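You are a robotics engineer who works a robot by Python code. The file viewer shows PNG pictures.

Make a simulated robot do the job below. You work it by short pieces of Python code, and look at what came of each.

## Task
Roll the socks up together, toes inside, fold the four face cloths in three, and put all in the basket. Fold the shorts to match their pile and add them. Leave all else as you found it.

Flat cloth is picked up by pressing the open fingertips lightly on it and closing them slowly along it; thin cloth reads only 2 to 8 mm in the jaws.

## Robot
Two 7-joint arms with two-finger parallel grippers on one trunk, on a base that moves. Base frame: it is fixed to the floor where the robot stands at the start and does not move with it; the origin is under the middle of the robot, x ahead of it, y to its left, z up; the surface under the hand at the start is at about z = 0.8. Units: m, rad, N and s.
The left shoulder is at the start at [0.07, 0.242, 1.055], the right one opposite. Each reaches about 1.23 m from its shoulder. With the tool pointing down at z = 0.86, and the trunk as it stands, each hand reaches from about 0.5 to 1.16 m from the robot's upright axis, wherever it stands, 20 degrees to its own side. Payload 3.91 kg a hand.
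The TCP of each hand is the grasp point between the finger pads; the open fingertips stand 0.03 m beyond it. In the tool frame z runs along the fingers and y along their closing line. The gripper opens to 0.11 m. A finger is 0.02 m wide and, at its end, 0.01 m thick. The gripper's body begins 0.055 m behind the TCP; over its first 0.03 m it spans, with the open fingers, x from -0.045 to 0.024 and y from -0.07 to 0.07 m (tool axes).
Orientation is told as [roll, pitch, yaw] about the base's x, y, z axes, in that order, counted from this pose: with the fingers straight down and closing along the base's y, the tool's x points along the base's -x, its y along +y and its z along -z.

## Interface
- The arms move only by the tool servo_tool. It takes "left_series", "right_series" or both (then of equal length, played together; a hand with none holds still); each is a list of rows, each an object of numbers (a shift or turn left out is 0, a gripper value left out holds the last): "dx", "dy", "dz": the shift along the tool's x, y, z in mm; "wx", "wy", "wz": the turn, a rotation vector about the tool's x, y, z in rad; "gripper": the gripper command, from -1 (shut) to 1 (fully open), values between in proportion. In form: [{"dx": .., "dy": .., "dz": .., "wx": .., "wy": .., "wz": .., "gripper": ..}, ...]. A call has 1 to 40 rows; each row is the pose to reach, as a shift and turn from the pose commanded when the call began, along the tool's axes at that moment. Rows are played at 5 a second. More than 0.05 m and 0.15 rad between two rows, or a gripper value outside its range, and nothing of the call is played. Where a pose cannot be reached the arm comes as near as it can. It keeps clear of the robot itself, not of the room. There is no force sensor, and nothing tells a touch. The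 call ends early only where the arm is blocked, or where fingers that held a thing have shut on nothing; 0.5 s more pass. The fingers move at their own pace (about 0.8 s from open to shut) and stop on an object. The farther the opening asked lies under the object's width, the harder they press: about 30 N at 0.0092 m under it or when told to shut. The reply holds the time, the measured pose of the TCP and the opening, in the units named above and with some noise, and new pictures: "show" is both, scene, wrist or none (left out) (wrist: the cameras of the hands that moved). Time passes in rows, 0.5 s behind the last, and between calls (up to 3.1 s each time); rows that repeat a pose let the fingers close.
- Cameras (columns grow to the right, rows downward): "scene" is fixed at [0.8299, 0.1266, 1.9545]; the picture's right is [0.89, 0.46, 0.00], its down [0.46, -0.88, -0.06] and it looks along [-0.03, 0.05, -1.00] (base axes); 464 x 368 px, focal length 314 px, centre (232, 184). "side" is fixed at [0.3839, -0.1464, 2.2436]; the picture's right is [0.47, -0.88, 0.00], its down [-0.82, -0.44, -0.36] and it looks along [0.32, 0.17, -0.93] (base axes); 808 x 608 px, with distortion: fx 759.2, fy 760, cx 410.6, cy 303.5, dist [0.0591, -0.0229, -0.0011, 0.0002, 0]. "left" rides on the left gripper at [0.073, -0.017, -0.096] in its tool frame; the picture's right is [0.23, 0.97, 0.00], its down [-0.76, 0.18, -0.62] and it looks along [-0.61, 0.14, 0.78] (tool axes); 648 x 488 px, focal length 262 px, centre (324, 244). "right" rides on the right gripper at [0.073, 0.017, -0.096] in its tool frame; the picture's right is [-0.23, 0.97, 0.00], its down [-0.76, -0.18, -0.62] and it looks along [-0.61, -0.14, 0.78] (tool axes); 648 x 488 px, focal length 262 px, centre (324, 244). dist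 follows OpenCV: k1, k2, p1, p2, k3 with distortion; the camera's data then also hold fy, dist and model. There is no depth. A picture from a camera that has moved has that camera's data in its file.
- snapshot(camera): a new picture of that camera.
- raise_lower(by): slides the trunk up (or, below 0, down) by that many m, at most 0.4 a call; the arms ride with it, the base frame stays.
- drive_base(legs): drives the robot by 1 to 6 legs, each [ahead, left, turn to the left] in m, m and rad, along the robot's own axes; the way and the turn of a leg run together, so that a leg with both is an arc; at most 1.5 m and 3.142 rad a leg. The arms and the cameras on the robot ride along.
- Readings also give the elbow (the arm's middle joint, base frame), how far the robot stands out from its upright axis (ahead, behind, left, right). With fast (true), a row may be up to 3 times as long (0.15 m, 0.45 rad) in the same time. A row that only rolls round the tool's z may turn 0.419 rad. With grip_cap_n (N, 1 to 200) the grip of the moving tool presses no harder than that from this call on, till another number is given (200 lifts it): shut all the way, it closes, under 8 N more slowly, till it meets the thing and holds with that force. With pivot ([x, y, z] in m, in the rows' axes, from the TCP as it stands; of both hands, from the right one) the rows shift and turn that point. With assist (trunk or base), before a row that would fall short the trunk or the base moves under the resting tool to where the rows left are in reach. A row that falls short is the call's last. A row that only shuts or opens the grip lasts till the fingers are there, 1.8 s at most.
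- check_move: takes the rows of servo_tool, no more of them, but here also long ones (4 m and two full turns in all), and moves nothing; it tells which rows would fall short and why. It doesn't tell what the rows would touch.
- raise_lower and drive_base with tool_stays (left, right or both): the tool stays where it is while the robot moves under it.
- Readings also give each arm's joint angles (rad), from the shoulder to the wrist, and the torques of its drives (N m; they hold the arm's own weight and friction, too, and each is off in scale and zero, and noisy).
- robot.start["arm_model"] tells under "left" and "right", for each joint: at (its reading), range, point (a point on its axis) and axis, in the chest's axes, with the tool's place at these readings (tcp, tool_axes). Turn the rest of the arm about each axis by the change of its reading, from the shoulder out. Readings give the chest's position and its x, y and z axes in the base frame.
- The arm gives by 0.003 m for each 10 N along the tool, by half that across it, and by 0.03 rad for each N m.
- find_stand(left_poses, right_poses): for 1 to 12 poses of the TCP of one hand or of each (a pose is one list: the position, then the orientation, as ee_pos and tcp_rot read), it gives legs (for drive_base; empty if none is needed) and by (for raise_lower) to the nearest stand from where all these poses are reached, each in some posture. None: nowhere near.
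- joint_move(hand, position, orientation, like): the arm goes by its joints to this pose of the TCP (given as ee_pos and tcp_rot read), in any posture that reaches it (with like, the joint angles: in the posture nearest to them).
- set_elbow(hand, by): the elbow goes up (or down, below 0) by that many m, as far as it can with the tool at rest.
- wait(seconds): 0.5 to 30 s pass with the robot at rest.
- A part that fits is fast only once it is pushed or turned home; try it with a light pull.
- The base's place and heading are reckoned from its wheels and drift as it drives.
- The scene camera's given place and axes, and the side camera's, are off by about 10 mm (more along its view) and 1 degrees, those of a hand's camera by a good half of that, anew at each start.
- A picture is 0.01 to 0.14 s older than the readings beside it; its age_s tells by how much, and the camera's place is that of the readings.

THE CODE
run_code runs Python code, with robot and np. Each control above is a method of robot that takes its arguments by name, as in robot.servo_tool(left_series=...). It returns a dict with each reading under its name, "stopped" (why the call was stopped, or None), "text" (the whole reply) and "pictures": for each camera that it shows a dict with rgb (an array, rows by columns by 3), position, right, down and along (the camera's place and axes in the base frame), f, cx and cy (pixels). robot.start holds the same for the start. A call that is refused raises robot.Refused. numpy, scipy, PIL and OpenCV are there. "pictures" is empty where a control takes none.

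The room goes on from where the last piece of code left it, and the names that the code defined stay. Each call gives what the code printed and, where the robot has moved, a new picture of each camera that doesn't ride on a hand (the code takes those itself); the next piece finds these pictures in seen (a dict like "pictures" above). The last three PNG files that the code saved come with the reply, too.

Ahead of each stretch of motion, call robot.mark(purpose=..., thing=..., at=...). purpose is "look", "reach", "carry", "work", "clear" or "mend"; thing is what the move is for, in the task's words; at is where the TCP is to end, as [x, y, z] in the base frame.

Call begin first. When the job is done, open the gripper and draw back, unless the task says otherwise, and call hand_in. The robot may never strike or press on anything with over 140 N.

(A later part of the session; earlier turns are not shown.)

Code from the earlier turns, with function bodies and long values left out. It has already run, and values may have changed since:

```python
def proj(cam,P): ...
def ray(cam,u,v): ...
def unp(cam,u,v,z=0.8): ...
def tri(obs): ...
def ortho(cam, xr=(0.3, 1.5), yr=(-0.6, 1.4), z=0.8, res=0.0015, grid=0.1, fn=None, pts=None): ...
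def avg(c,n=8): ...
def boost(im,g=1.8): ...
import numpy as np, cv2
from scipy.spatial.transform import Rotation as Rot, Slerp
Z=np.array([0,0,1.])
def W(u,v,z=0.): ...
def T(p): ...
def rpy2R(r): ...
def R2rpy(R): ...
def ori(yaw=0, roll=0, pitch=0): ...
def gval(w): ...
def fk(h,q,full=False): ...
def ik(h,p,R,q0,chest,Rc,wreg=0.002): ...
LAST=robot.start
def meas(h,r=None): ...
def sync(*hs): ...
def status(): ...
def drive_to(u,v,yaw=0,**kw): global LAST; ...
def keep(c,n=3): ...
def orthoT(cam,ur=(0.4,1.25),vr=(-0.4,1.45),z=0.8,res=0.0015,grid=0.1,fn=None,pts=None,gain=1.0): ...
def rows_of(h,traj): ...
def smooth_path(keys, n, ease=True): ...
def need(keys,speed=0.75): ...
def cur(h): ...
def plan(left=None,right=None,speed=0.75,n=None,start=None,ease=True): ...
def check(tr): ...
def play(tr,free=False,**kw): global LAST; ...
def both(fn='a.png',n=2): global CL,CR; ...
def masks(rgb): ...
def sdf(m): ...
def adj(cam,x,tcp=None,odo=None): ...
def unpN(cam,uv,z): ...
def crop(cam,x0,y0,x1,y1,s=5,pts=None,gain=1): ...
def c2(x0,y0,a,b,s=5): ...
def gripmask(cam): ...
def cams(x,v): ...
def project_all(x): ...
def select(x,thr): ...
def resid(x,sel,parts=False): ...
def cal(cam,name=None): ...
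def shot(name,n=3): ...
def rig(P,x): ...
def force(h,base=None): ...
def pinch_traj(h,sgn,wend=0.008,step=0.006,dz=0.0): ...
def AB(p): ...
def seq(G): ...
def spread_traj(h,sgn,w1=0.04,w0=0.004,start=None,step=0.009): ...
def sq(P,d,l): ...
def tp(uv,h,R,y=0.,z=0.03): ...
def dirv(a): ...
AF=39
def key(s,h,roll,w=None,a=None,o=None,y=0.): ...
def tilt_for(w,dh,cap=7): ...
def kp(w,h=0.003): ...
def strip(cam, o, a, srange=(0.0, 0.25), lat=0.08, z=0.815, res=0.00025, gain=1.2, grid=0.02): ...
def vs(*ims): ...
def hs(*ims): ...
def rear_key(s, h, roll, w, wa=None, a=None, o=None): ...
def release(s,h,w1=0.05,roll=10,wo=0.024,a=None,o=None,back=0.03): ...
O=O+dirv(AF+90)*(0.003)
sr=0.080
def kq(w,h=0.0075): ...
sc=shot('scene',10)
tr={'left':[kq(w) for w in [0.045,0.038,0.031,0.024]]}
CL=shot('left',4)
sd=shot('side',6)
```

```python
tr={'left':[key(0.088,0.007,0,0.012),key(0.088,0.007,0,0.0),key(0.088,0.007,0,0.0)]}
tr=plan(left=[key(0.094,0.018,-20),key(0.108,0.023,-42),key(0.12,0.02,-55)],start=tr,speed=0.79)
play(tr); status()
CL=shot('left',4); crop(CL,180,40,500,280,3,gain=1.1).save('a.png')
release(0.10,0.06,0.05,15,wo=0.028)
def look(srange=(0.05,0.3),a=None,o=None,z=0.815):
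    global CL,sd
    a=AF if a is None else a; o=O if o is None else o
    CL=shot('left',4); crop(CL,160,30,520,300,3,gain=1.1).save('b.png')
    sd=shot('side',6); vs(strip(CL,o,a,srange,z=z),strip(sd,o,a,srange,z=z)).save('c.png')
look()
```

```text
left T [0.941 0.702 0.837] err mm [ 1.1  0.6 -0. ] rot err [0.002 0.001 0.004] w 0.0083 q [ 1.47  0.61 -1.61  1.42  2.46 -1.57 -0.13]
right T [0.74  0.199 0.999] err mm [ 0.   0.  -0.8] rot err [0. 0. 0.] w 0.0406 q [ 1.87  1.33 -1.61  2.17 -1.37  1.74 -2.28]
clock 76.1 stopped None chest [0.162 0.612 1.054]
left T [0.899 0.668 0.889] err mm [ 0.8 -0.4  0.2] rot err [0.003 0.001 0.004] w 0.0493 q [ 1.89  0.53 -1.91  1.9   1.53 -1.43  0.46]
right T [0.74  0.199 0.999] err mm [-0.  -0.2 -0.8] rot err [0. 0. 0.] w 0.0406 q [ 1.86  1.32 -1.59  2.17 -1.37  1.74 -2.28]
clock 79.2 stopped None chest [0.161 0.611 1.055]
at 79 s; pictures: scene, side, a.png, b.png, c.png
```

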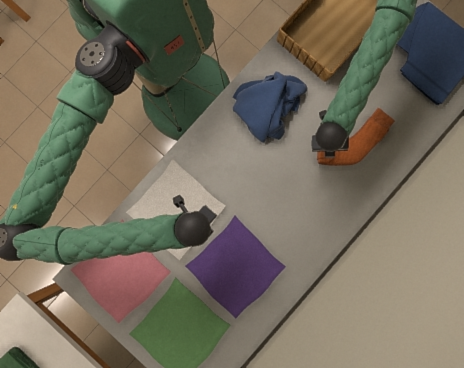

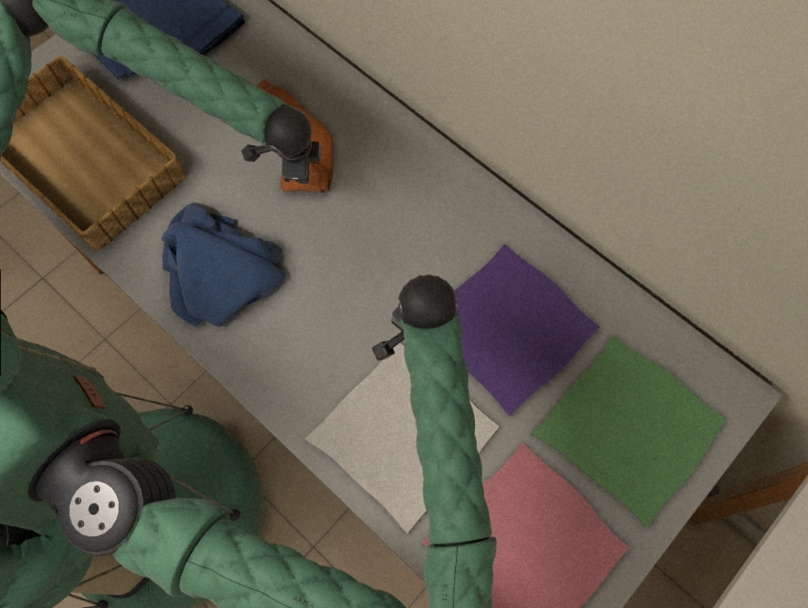

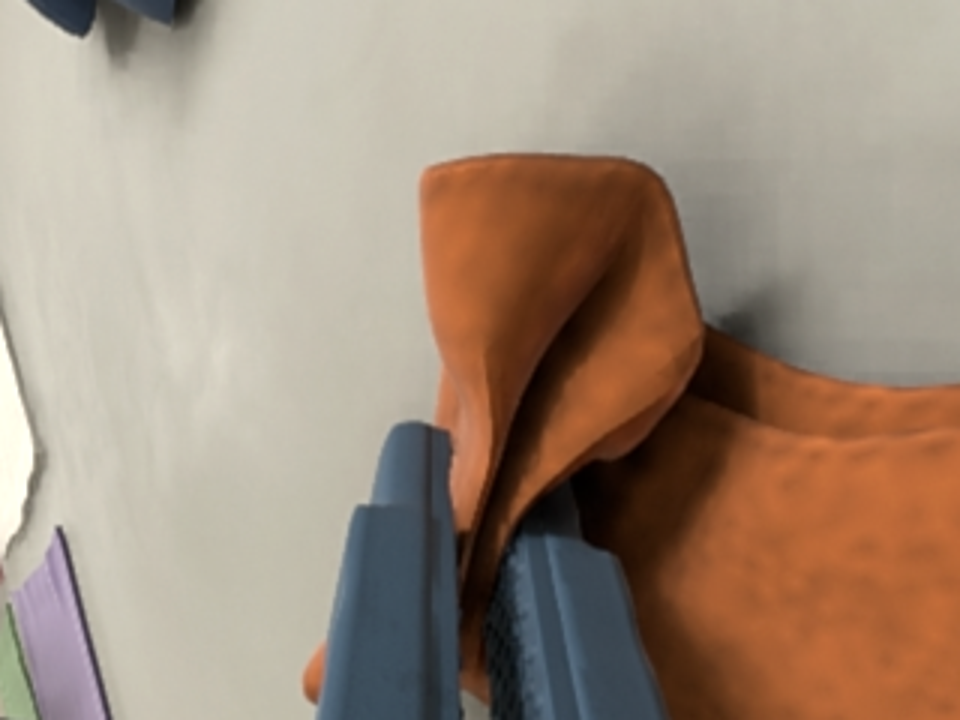

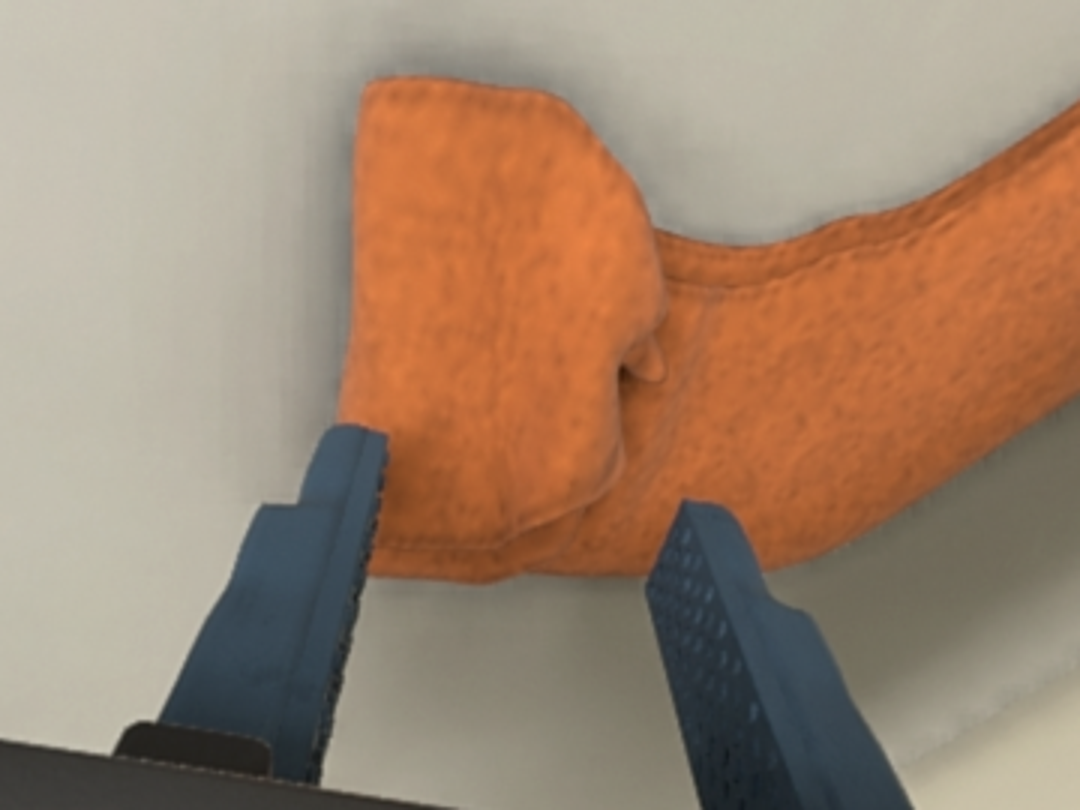

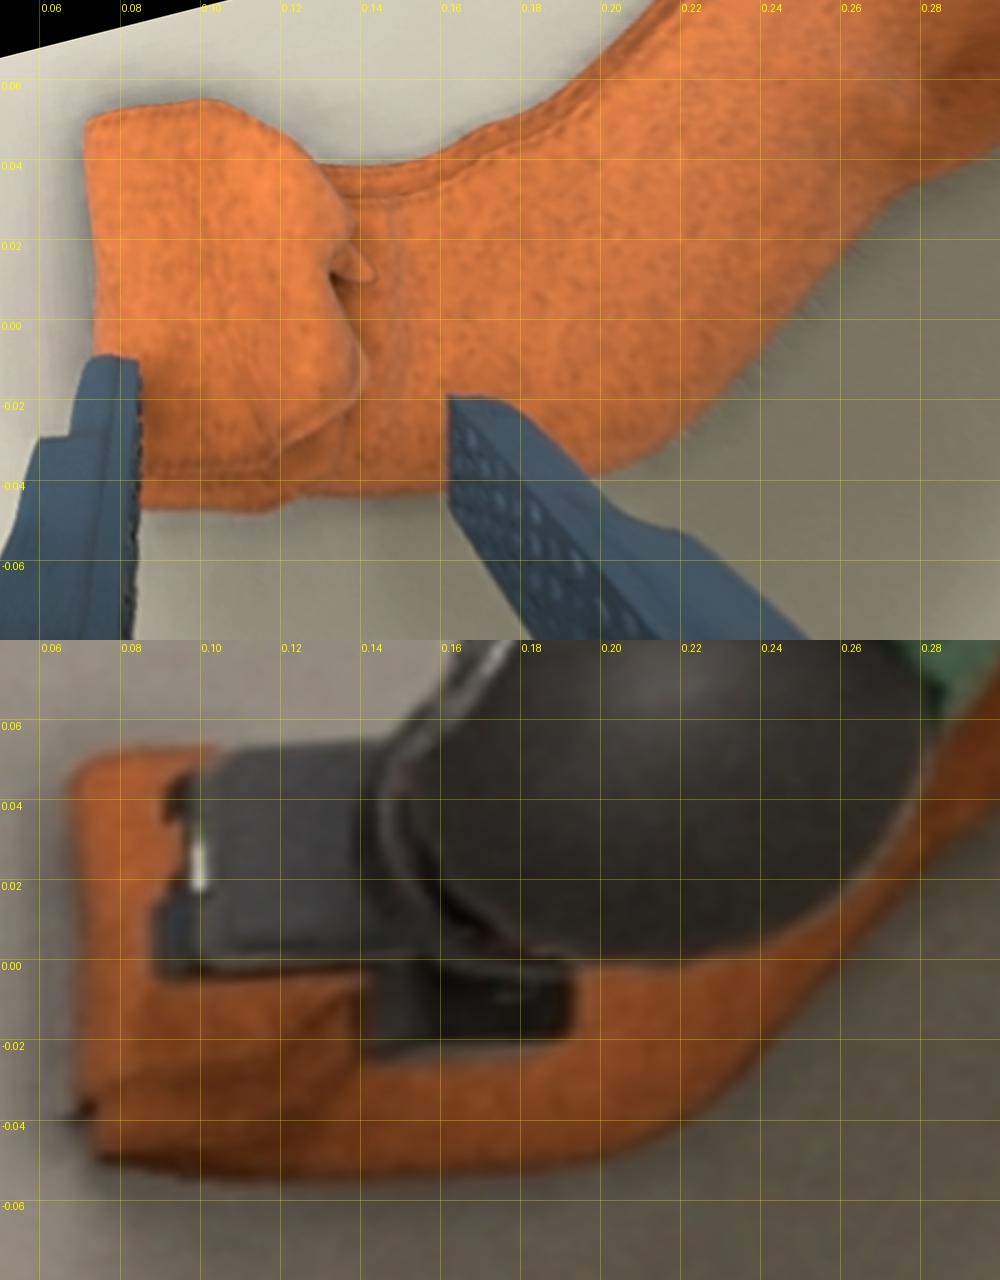

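```python
tr=plan(left=[rear_key(0.056,0.03,28,0.052),rear_key(0.066,0.001,28,0.052)],n=5)
n=6
tr['left']+=[rear_key(0.066+0.014*(i+1)/n,0.001,28,0.052-0.038*(i+1)/n) for i in range(n)]
p,R,w=tr['left'][-1]; tr['left']+=[(p,R,0.0),(p,R,0.0)]
play(tr); status()
CL=shot('left',4); crop(CL,180,40,500,280,3,gain=1.1).save('a.png')
```

```text
left T [0.883 0.656 0.835] err mm [-0.1  0.8  0.3] rot err [ 0.002 -0.    -0.002] w 0.0068 q [ 1.88  0.44 -2.02  1.97  1.3  -1.46  0.65]
right T [0.74  0.199 0.999] err mm [ 0.   0.  -0.7] rot err [0. 0. 0.] w 0.0406 q [ 1.86  1.32 -1.59  2.17 -1.37  1.74 -2.28]
clock 86.7 stopped None chest [0.161 0.611 1.054]
at 87 s; pictures: scene, side, a.png
```

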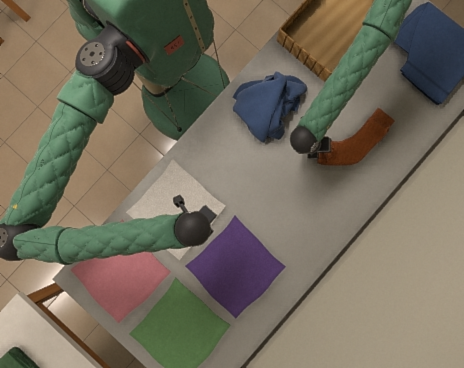

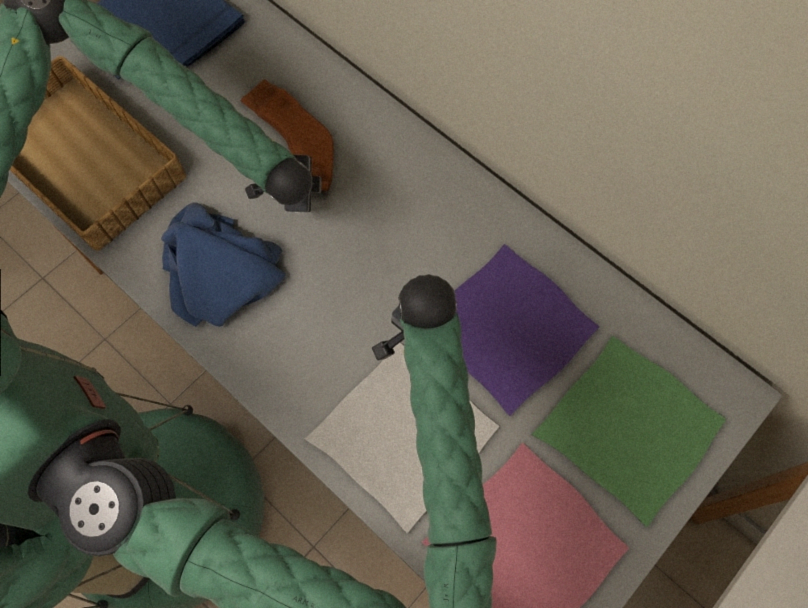

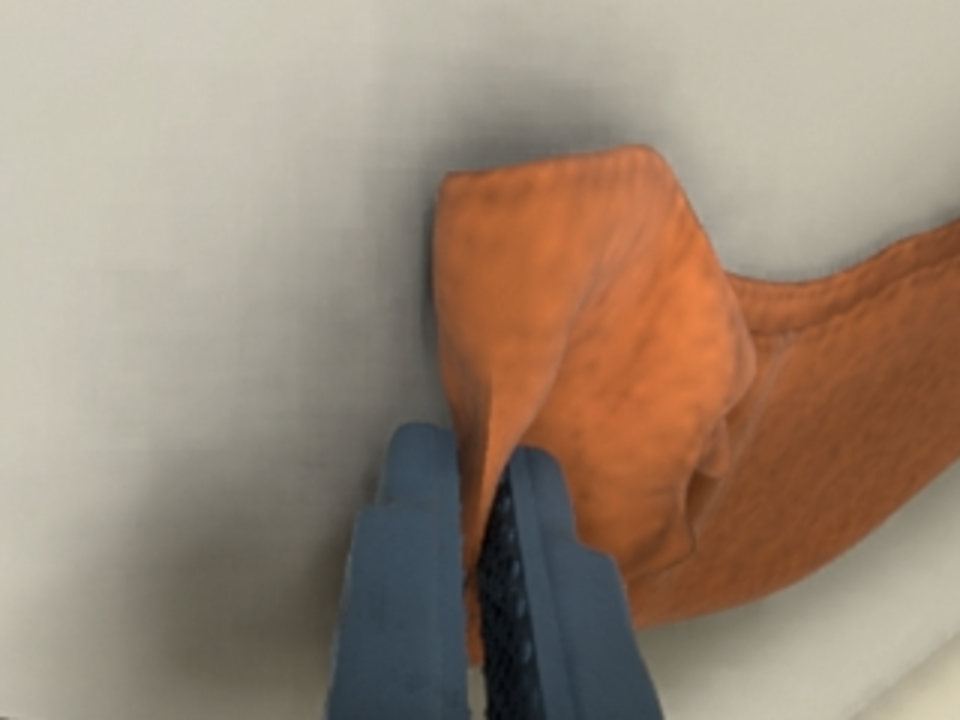

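```python
tr=plan(left=[key(0.09,0.028,12),key(0.108,0.044,-8),key(0.135,0.042,-30),key(0.162,0.023,-53)],speed=0.79)
play(tr); status()
CL=shot('left',4); crop(CL,180,40,500,280,3,gain=1.1).save('a.png')
sd=shot('side',6); vs(strip(CL,O,AF,(0.05,0.3)),strip(sd,O,AF,(0.05,0.3))).save('c.png')
```

```text
left T [0.972 0.728 0.841] err mm [-0.   0.9 -0.4] rot err [-0.003  0.001 -0.002] w 0.0063 q [ 1.51  0.6  -1.64  1.33  2.45 -1.62 -0.19]
right T [0.74  0.199 0.999] err mm [-0.3 -0.1 -0.7] rot err [0. 0. 0.] w 0.0406 q [ 1.87  1.33 -1.6   2.17 -1.37  1.74 -2.28]
clock 89.7 stopped None chest [0.161 0.612 1.054]
at 90 s; pictures: scene, side, a.png, c.png
```

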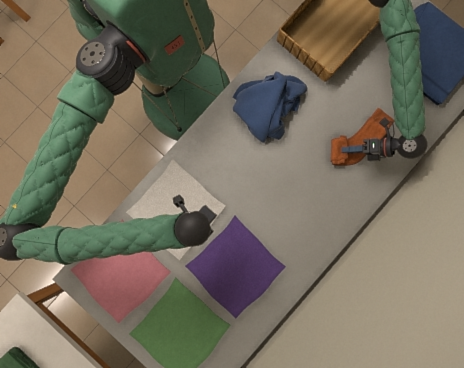

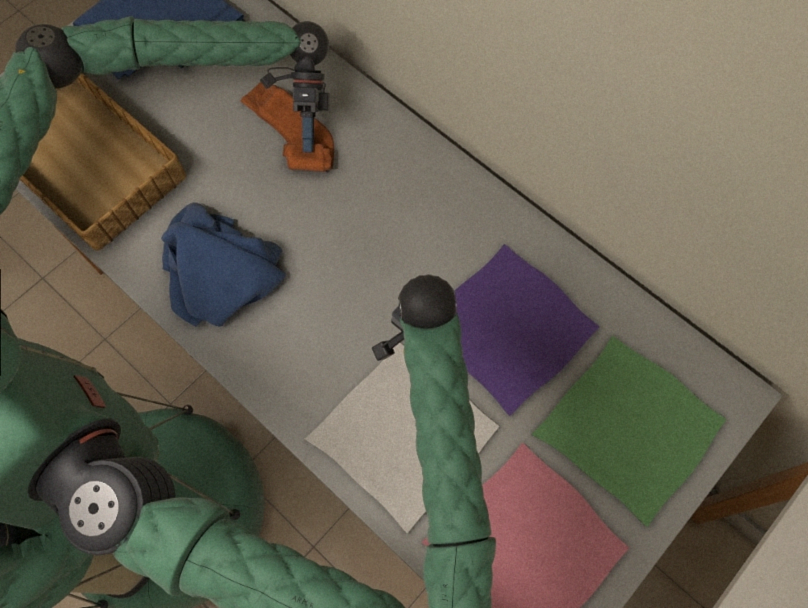

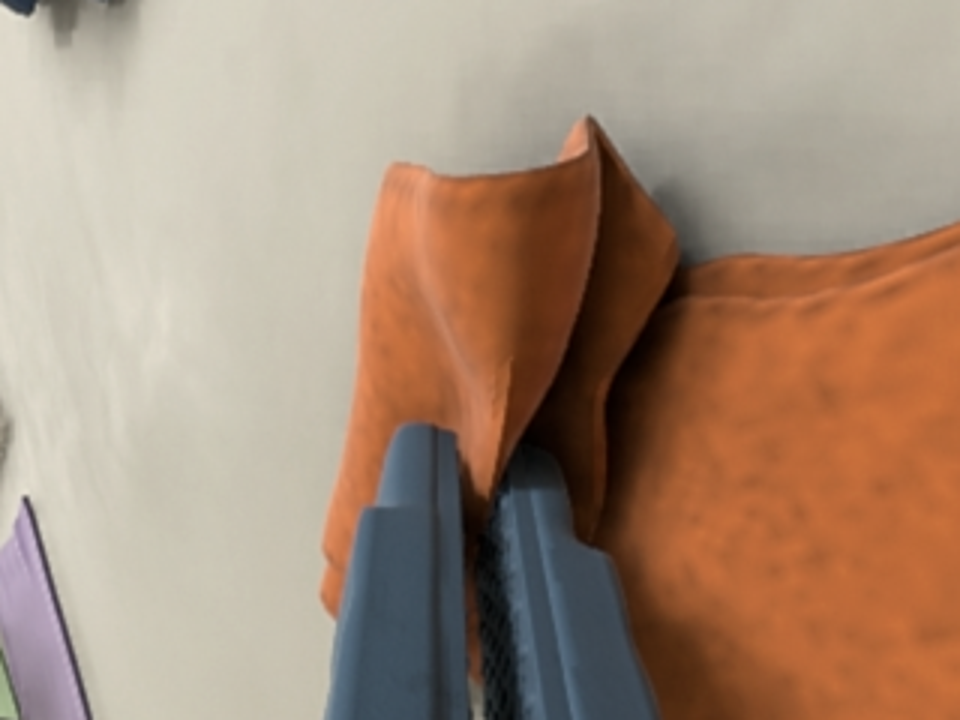

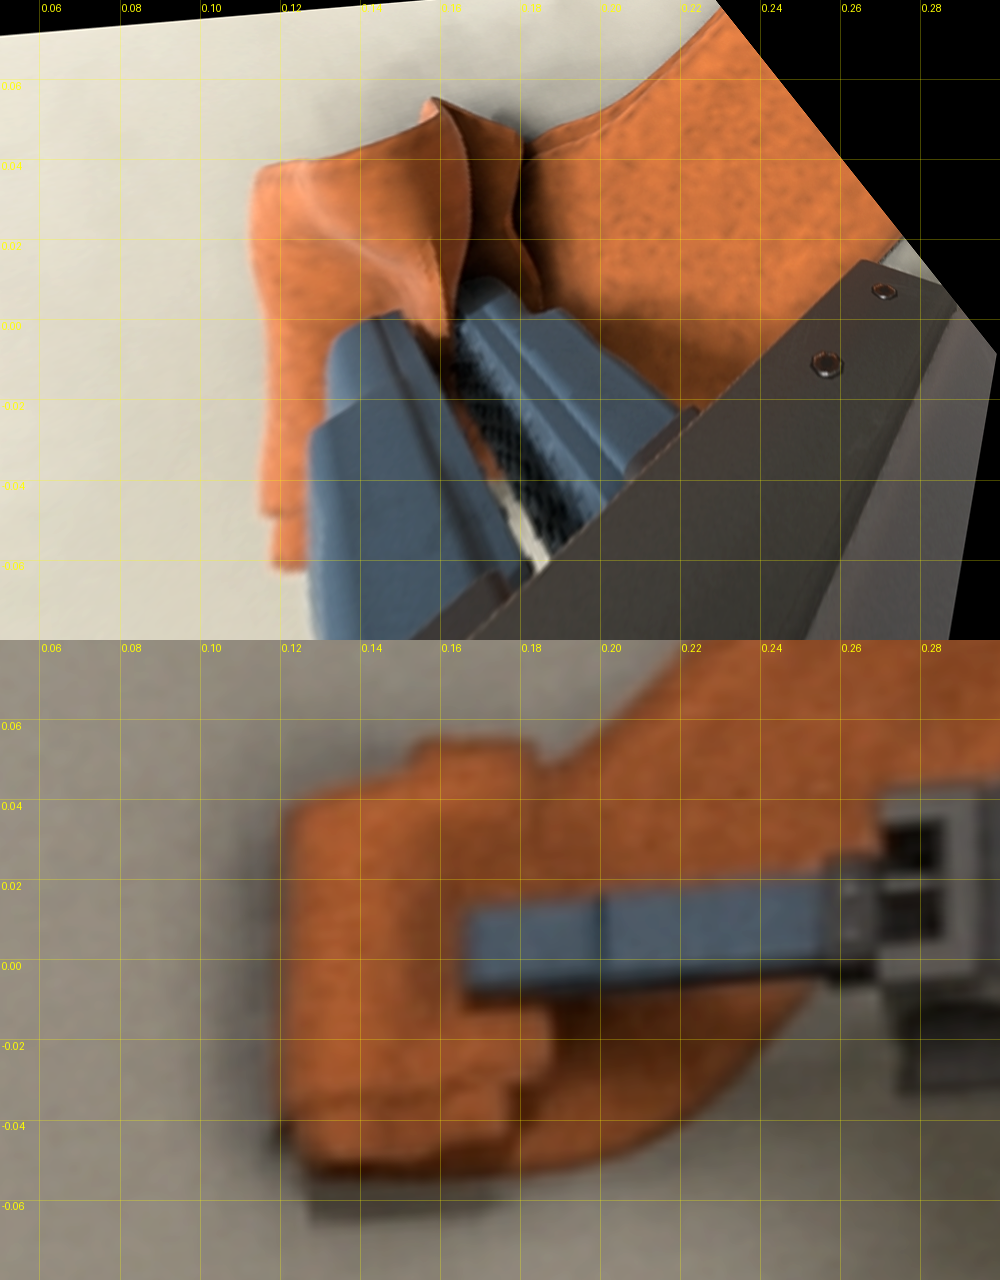

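```python
release(0.14,0.065,0.055,15,wo=0.022)
look((0.07,0.32))
```

```text
left T [0.93  0.694 0.894] err mm [ 0.2  0.5 -0.4] rot err [ 0.001 -0.003 -0.002] w 0.0561 q [ 1.9   0.55 -1.92  1.85  1.53 -1.42  0.38]
right T [0.74  0.199 0.999] err mm [ 0.2  0.1 -0.8] rot err [0. 0. 0.] w 0.0406 q [ 1.85  1.32 -1.58  2.17 -1.37  1.74 -2.28]
clock 92.9 stopped None chest [0.161 0.611 1.054]
at 93 s; pictures: scene, side, b.png, c.png
```

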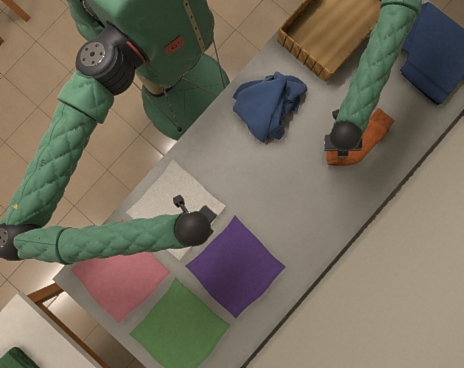

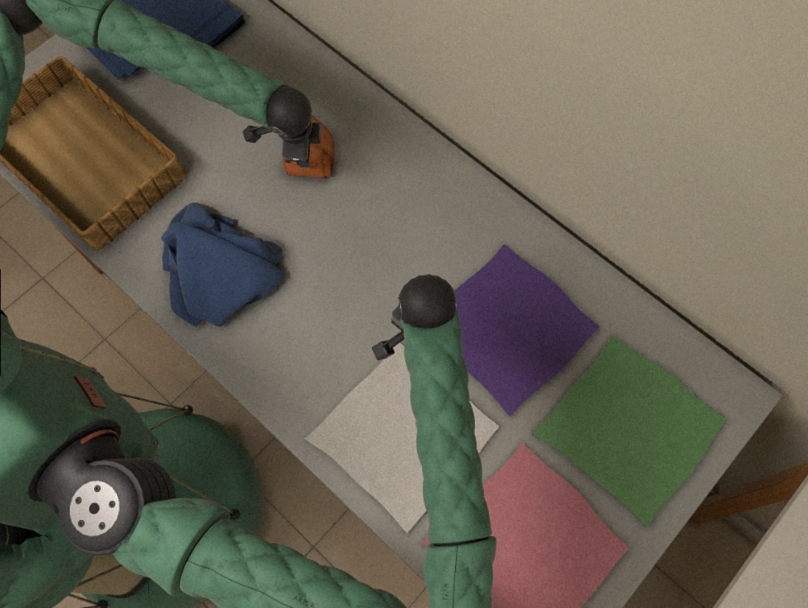

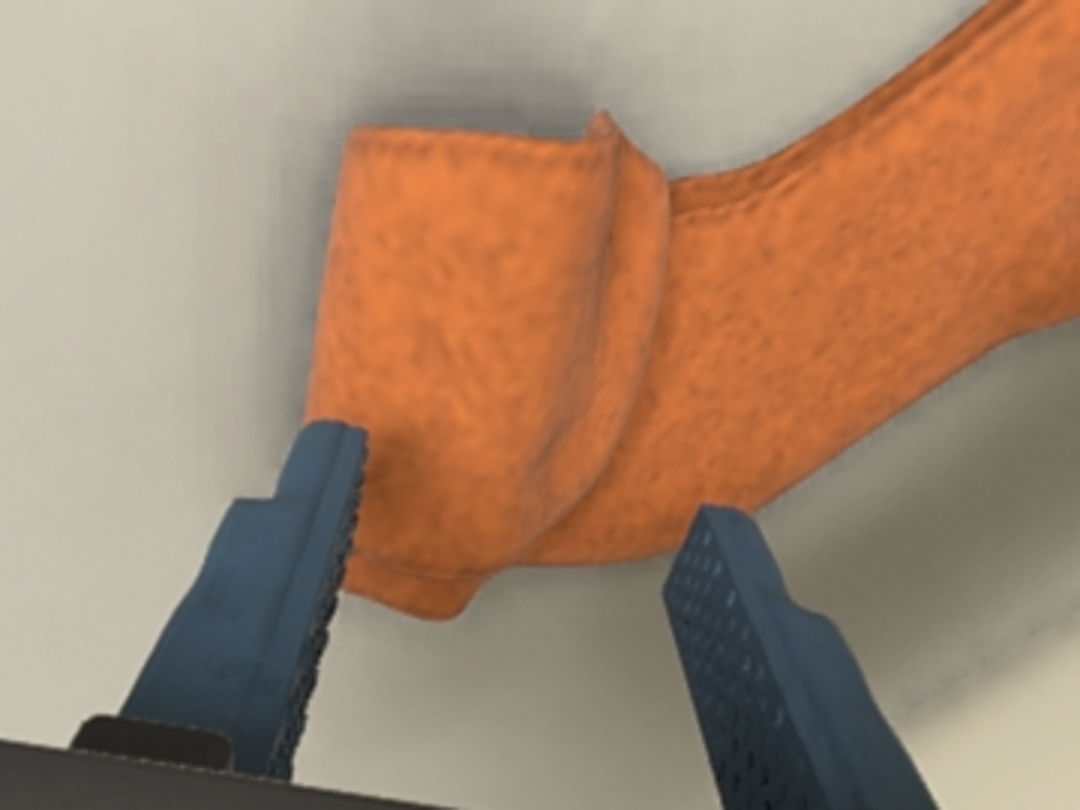

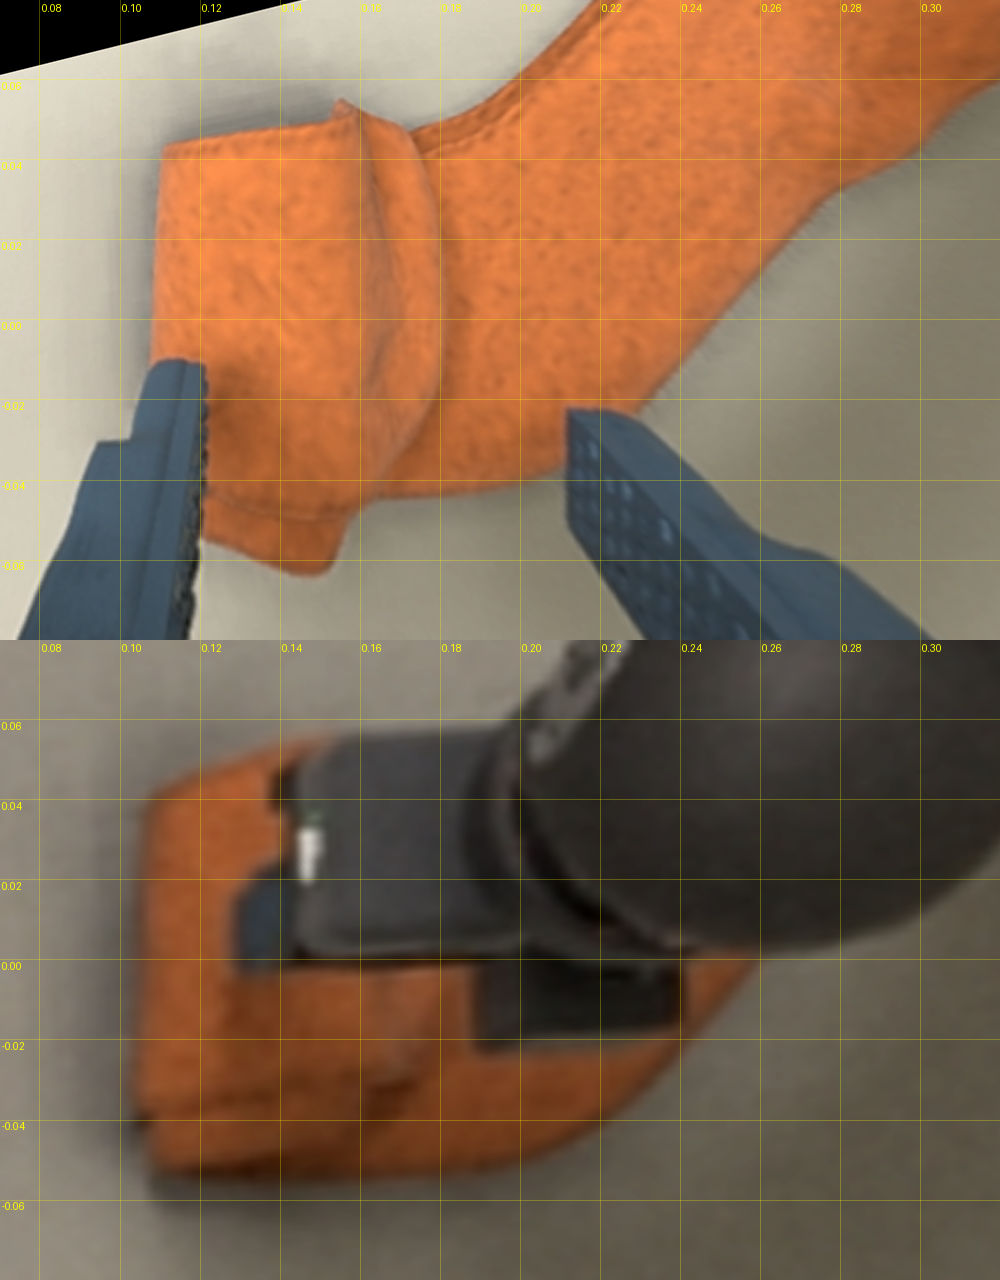

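```python
sr=0.104
def kq(w,h=0.009): return key(sr,h,0,w,y=-w/2)
tr=plan(left=[kq(0.086,0.04),kq(0.086)],n=6)
tr['left']+=[kq(w) for w in np.arange(0.079,0.026,-0.007)]
play(tr); status()
CL=shot('left',4); crop(CL,160,30,520,330,3,gain=1.1).save('a.png')
sd=shot('side',6); crop(sd,265,130,355,200,10,gain=1.4).save('b.png')
```

```text
left T [0.919 0.685 0.839] err mm [-0.3  0.2  0.2] rot err [-0.002 -0.001 -0.   ] w 0.0302 q [ 1.78  0.58 -1.88  1.79  1.7  -1.34  0.28]
right T [0.74  0.199 0.999] err mm [-0.1 -0.  -0.8] rot err [0. 0. 0.] w 0.0406 q [ 1.85  1.32 -1.58  2.17 -1.37  1.74 -2.28]
clock 96.1 stopped None chest [0.161 0.611 1.054]
at 96 s; pictures: scene, side, a.png, b.png
```

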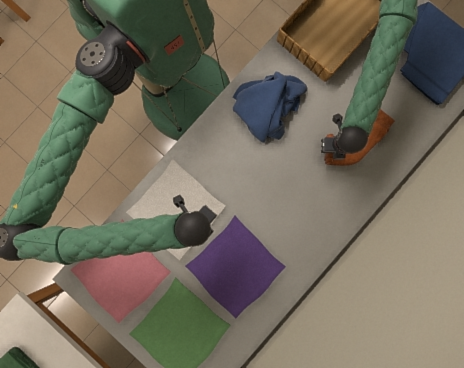

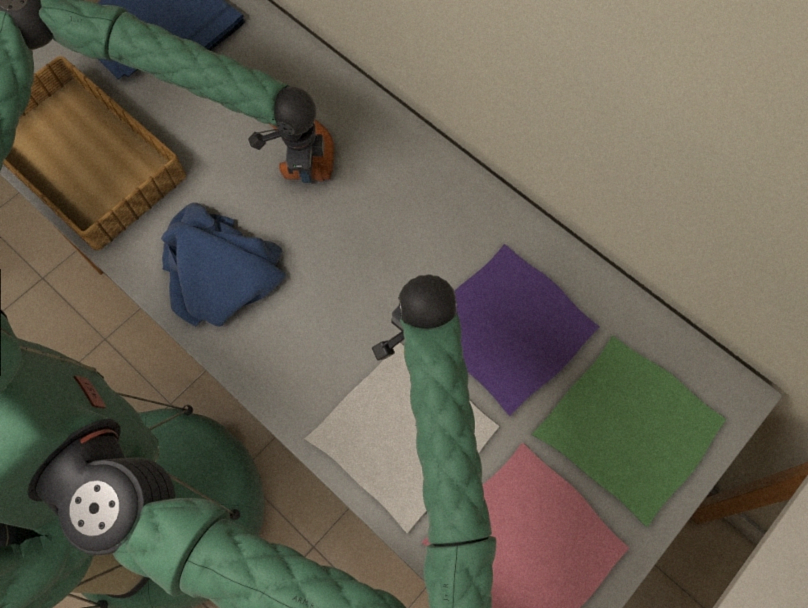

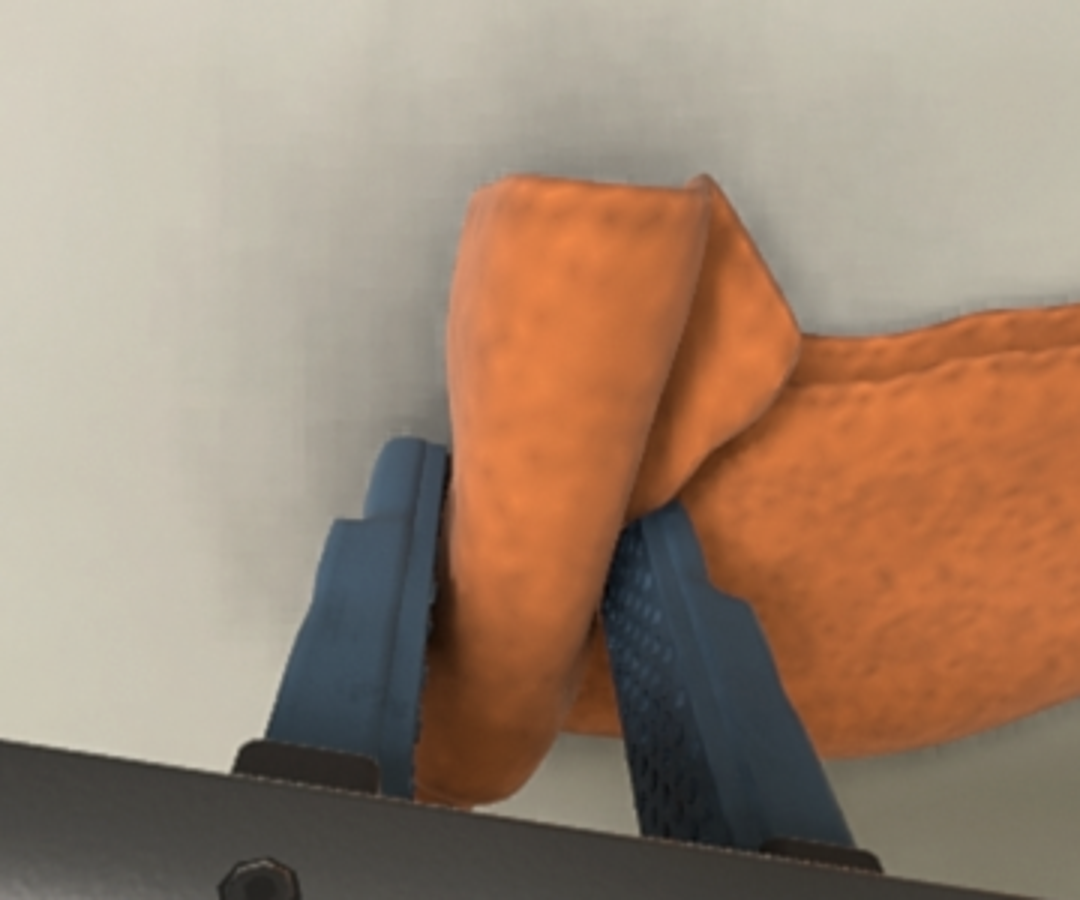

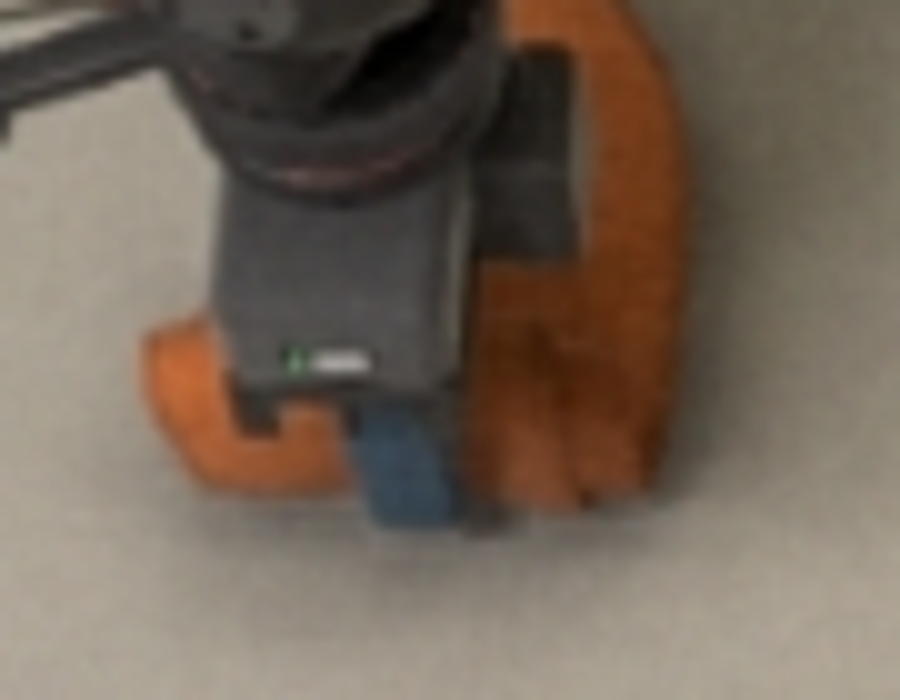

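```python
tr={'left':[key(0.116,0.008,0,0.02),key(0.114,0.008,0,0.01),key(0.114,0.008,0,0.0),key(0.114,0.008,0,0.0)]}
tr=plan(left=[key(0.118,0.016,-20),key(0.126,0.02,-42),key(0.133,0.02,-55)],start=tr,speed=0.79)
play(tr); status()
CL=shot('left',4); crop(CL,180,40,500,280,3,gain=1.1).save('a.png')
sd=shot('side',6); vs(strip(CL,O,AF,(0.05,0.3)),strip(sd,O,AF,(0.05,0.3))).save('c.png')
```

```text
left T [0.949 0.709 0.837] err mm [-0.5  0.3 -0.3] rot err [-0.004 -0.004  0.002] w 0.0089 q [ 1.48  0.61 -1.62  1.4   2.46 -1.58 -0.16]
right T [0.74  0.199 0.999] err mm [-0.   0.1 -0.8] rot err [0. 0. 0.] w 0.0406 q [ 1.86  1.33 -1.59  2.17 -1.38  1.74 -2.28]
clock 99.7 stopped None chest [0.162 0.612 1.056]
at 100 s; pictures: scene, side, a.png, c.png
```

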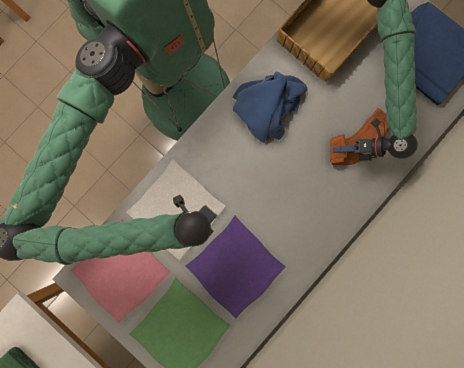

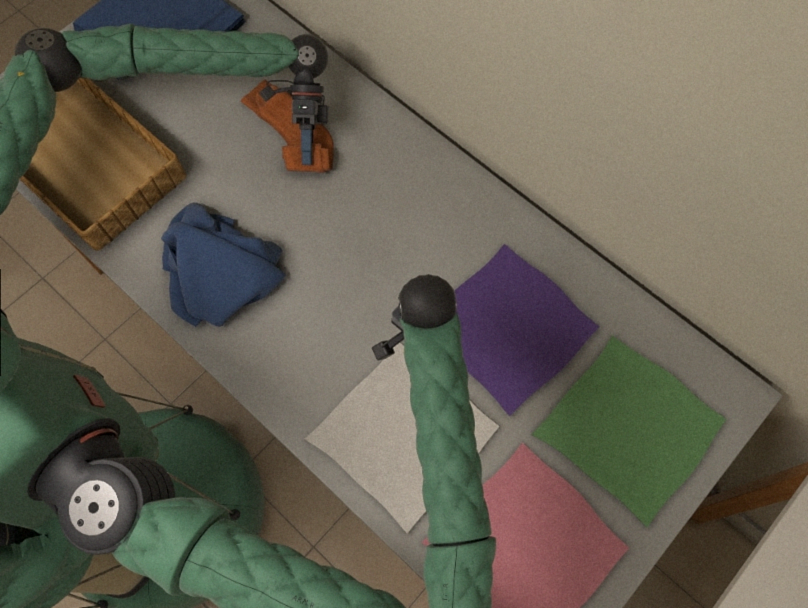

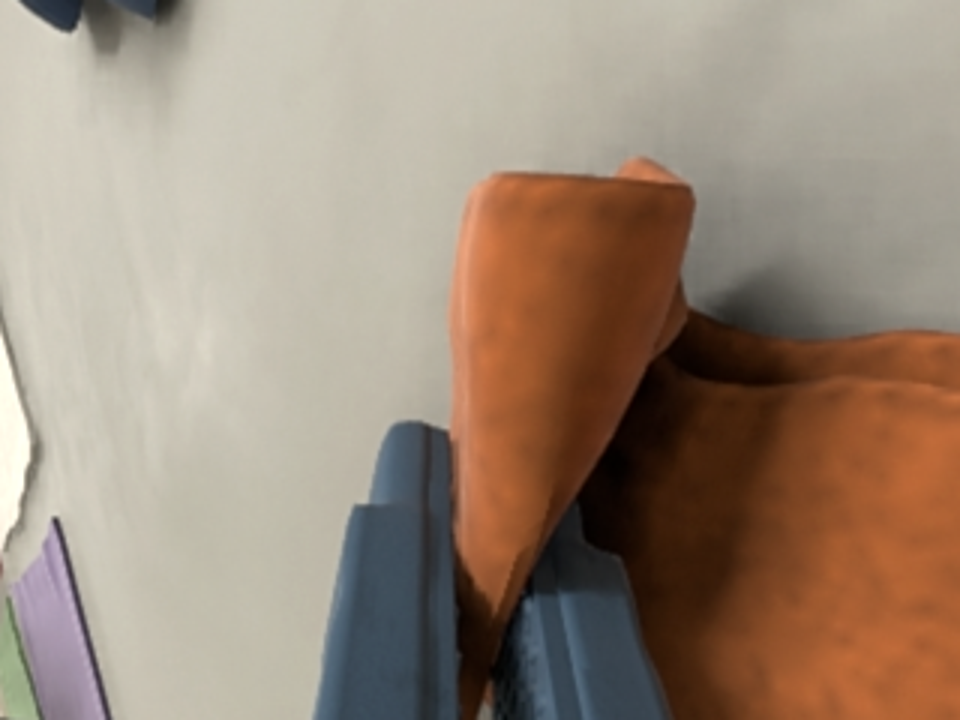

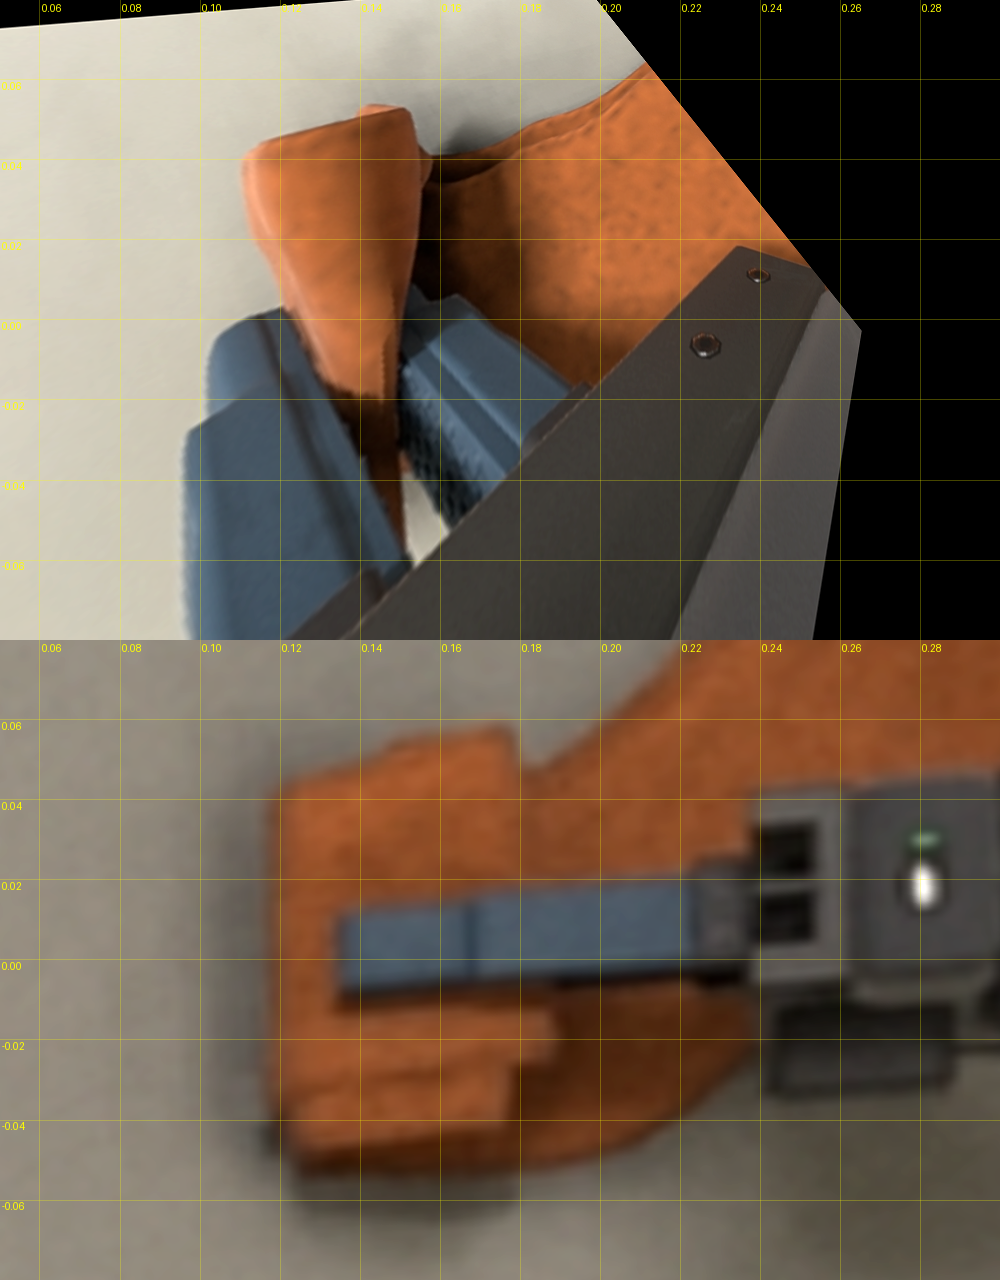

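```python
def release2(s,h,w1=0.05,roll=10,wo=0.026,a=None,o=None,fwd=0.04,adir=None):
    p,R,_=cur('left'); wa=LAST['left_gripper_width']; sh=-R[:,1]*(wo-wa)/2
    y=R[:,1].copy();y[2]=0;y/=np.linalg.norm(y)
    tr={'left':[(p+sh,R,wo),(p+sh,R,wo),(p+sh+y*fwd*0.5+Z*0.003,R,wo),(p+sh+y*fwd+Z*0.012,R,wo)]}
    Rm=Slerp([0,1],Rot.from_matrix([R,key(s,h,roll,w1,a,o)[1]]))(0.25).as_matrix()
    tr=plan(left=[(p+sh+y*fwd*0.9+Z*0.05,Rm,wo+0.004),key(s,h,roll,w1,a,o)],start=tr,speed=0.79)
    play(tr,free=True)
release2(0.14,0.07,0.055,18)
look((0.07,0.32))
```

```text
left T [0.928 0.692 0.898] err mm [-0.4  0.1 -0.1] rot err [-0.004  0.004 -0.   ] w 0.0559 q [ 1.91  0.55 -1.93  1.86  1.5  -1.43  0.41]
right T [0.74  0.199 0.999] err mm [-0.1 -0.1 -0.7] rot err [0. 0. 0.] w 0.0406 q [ 1.86  1.32 -1.59  2.17 -1.37  1.74 -2.28]
clock 103.5 stopped None chest [0.161 0.611 1.054]
at 104 s; pictures: scene, side, b.png, c.png
```

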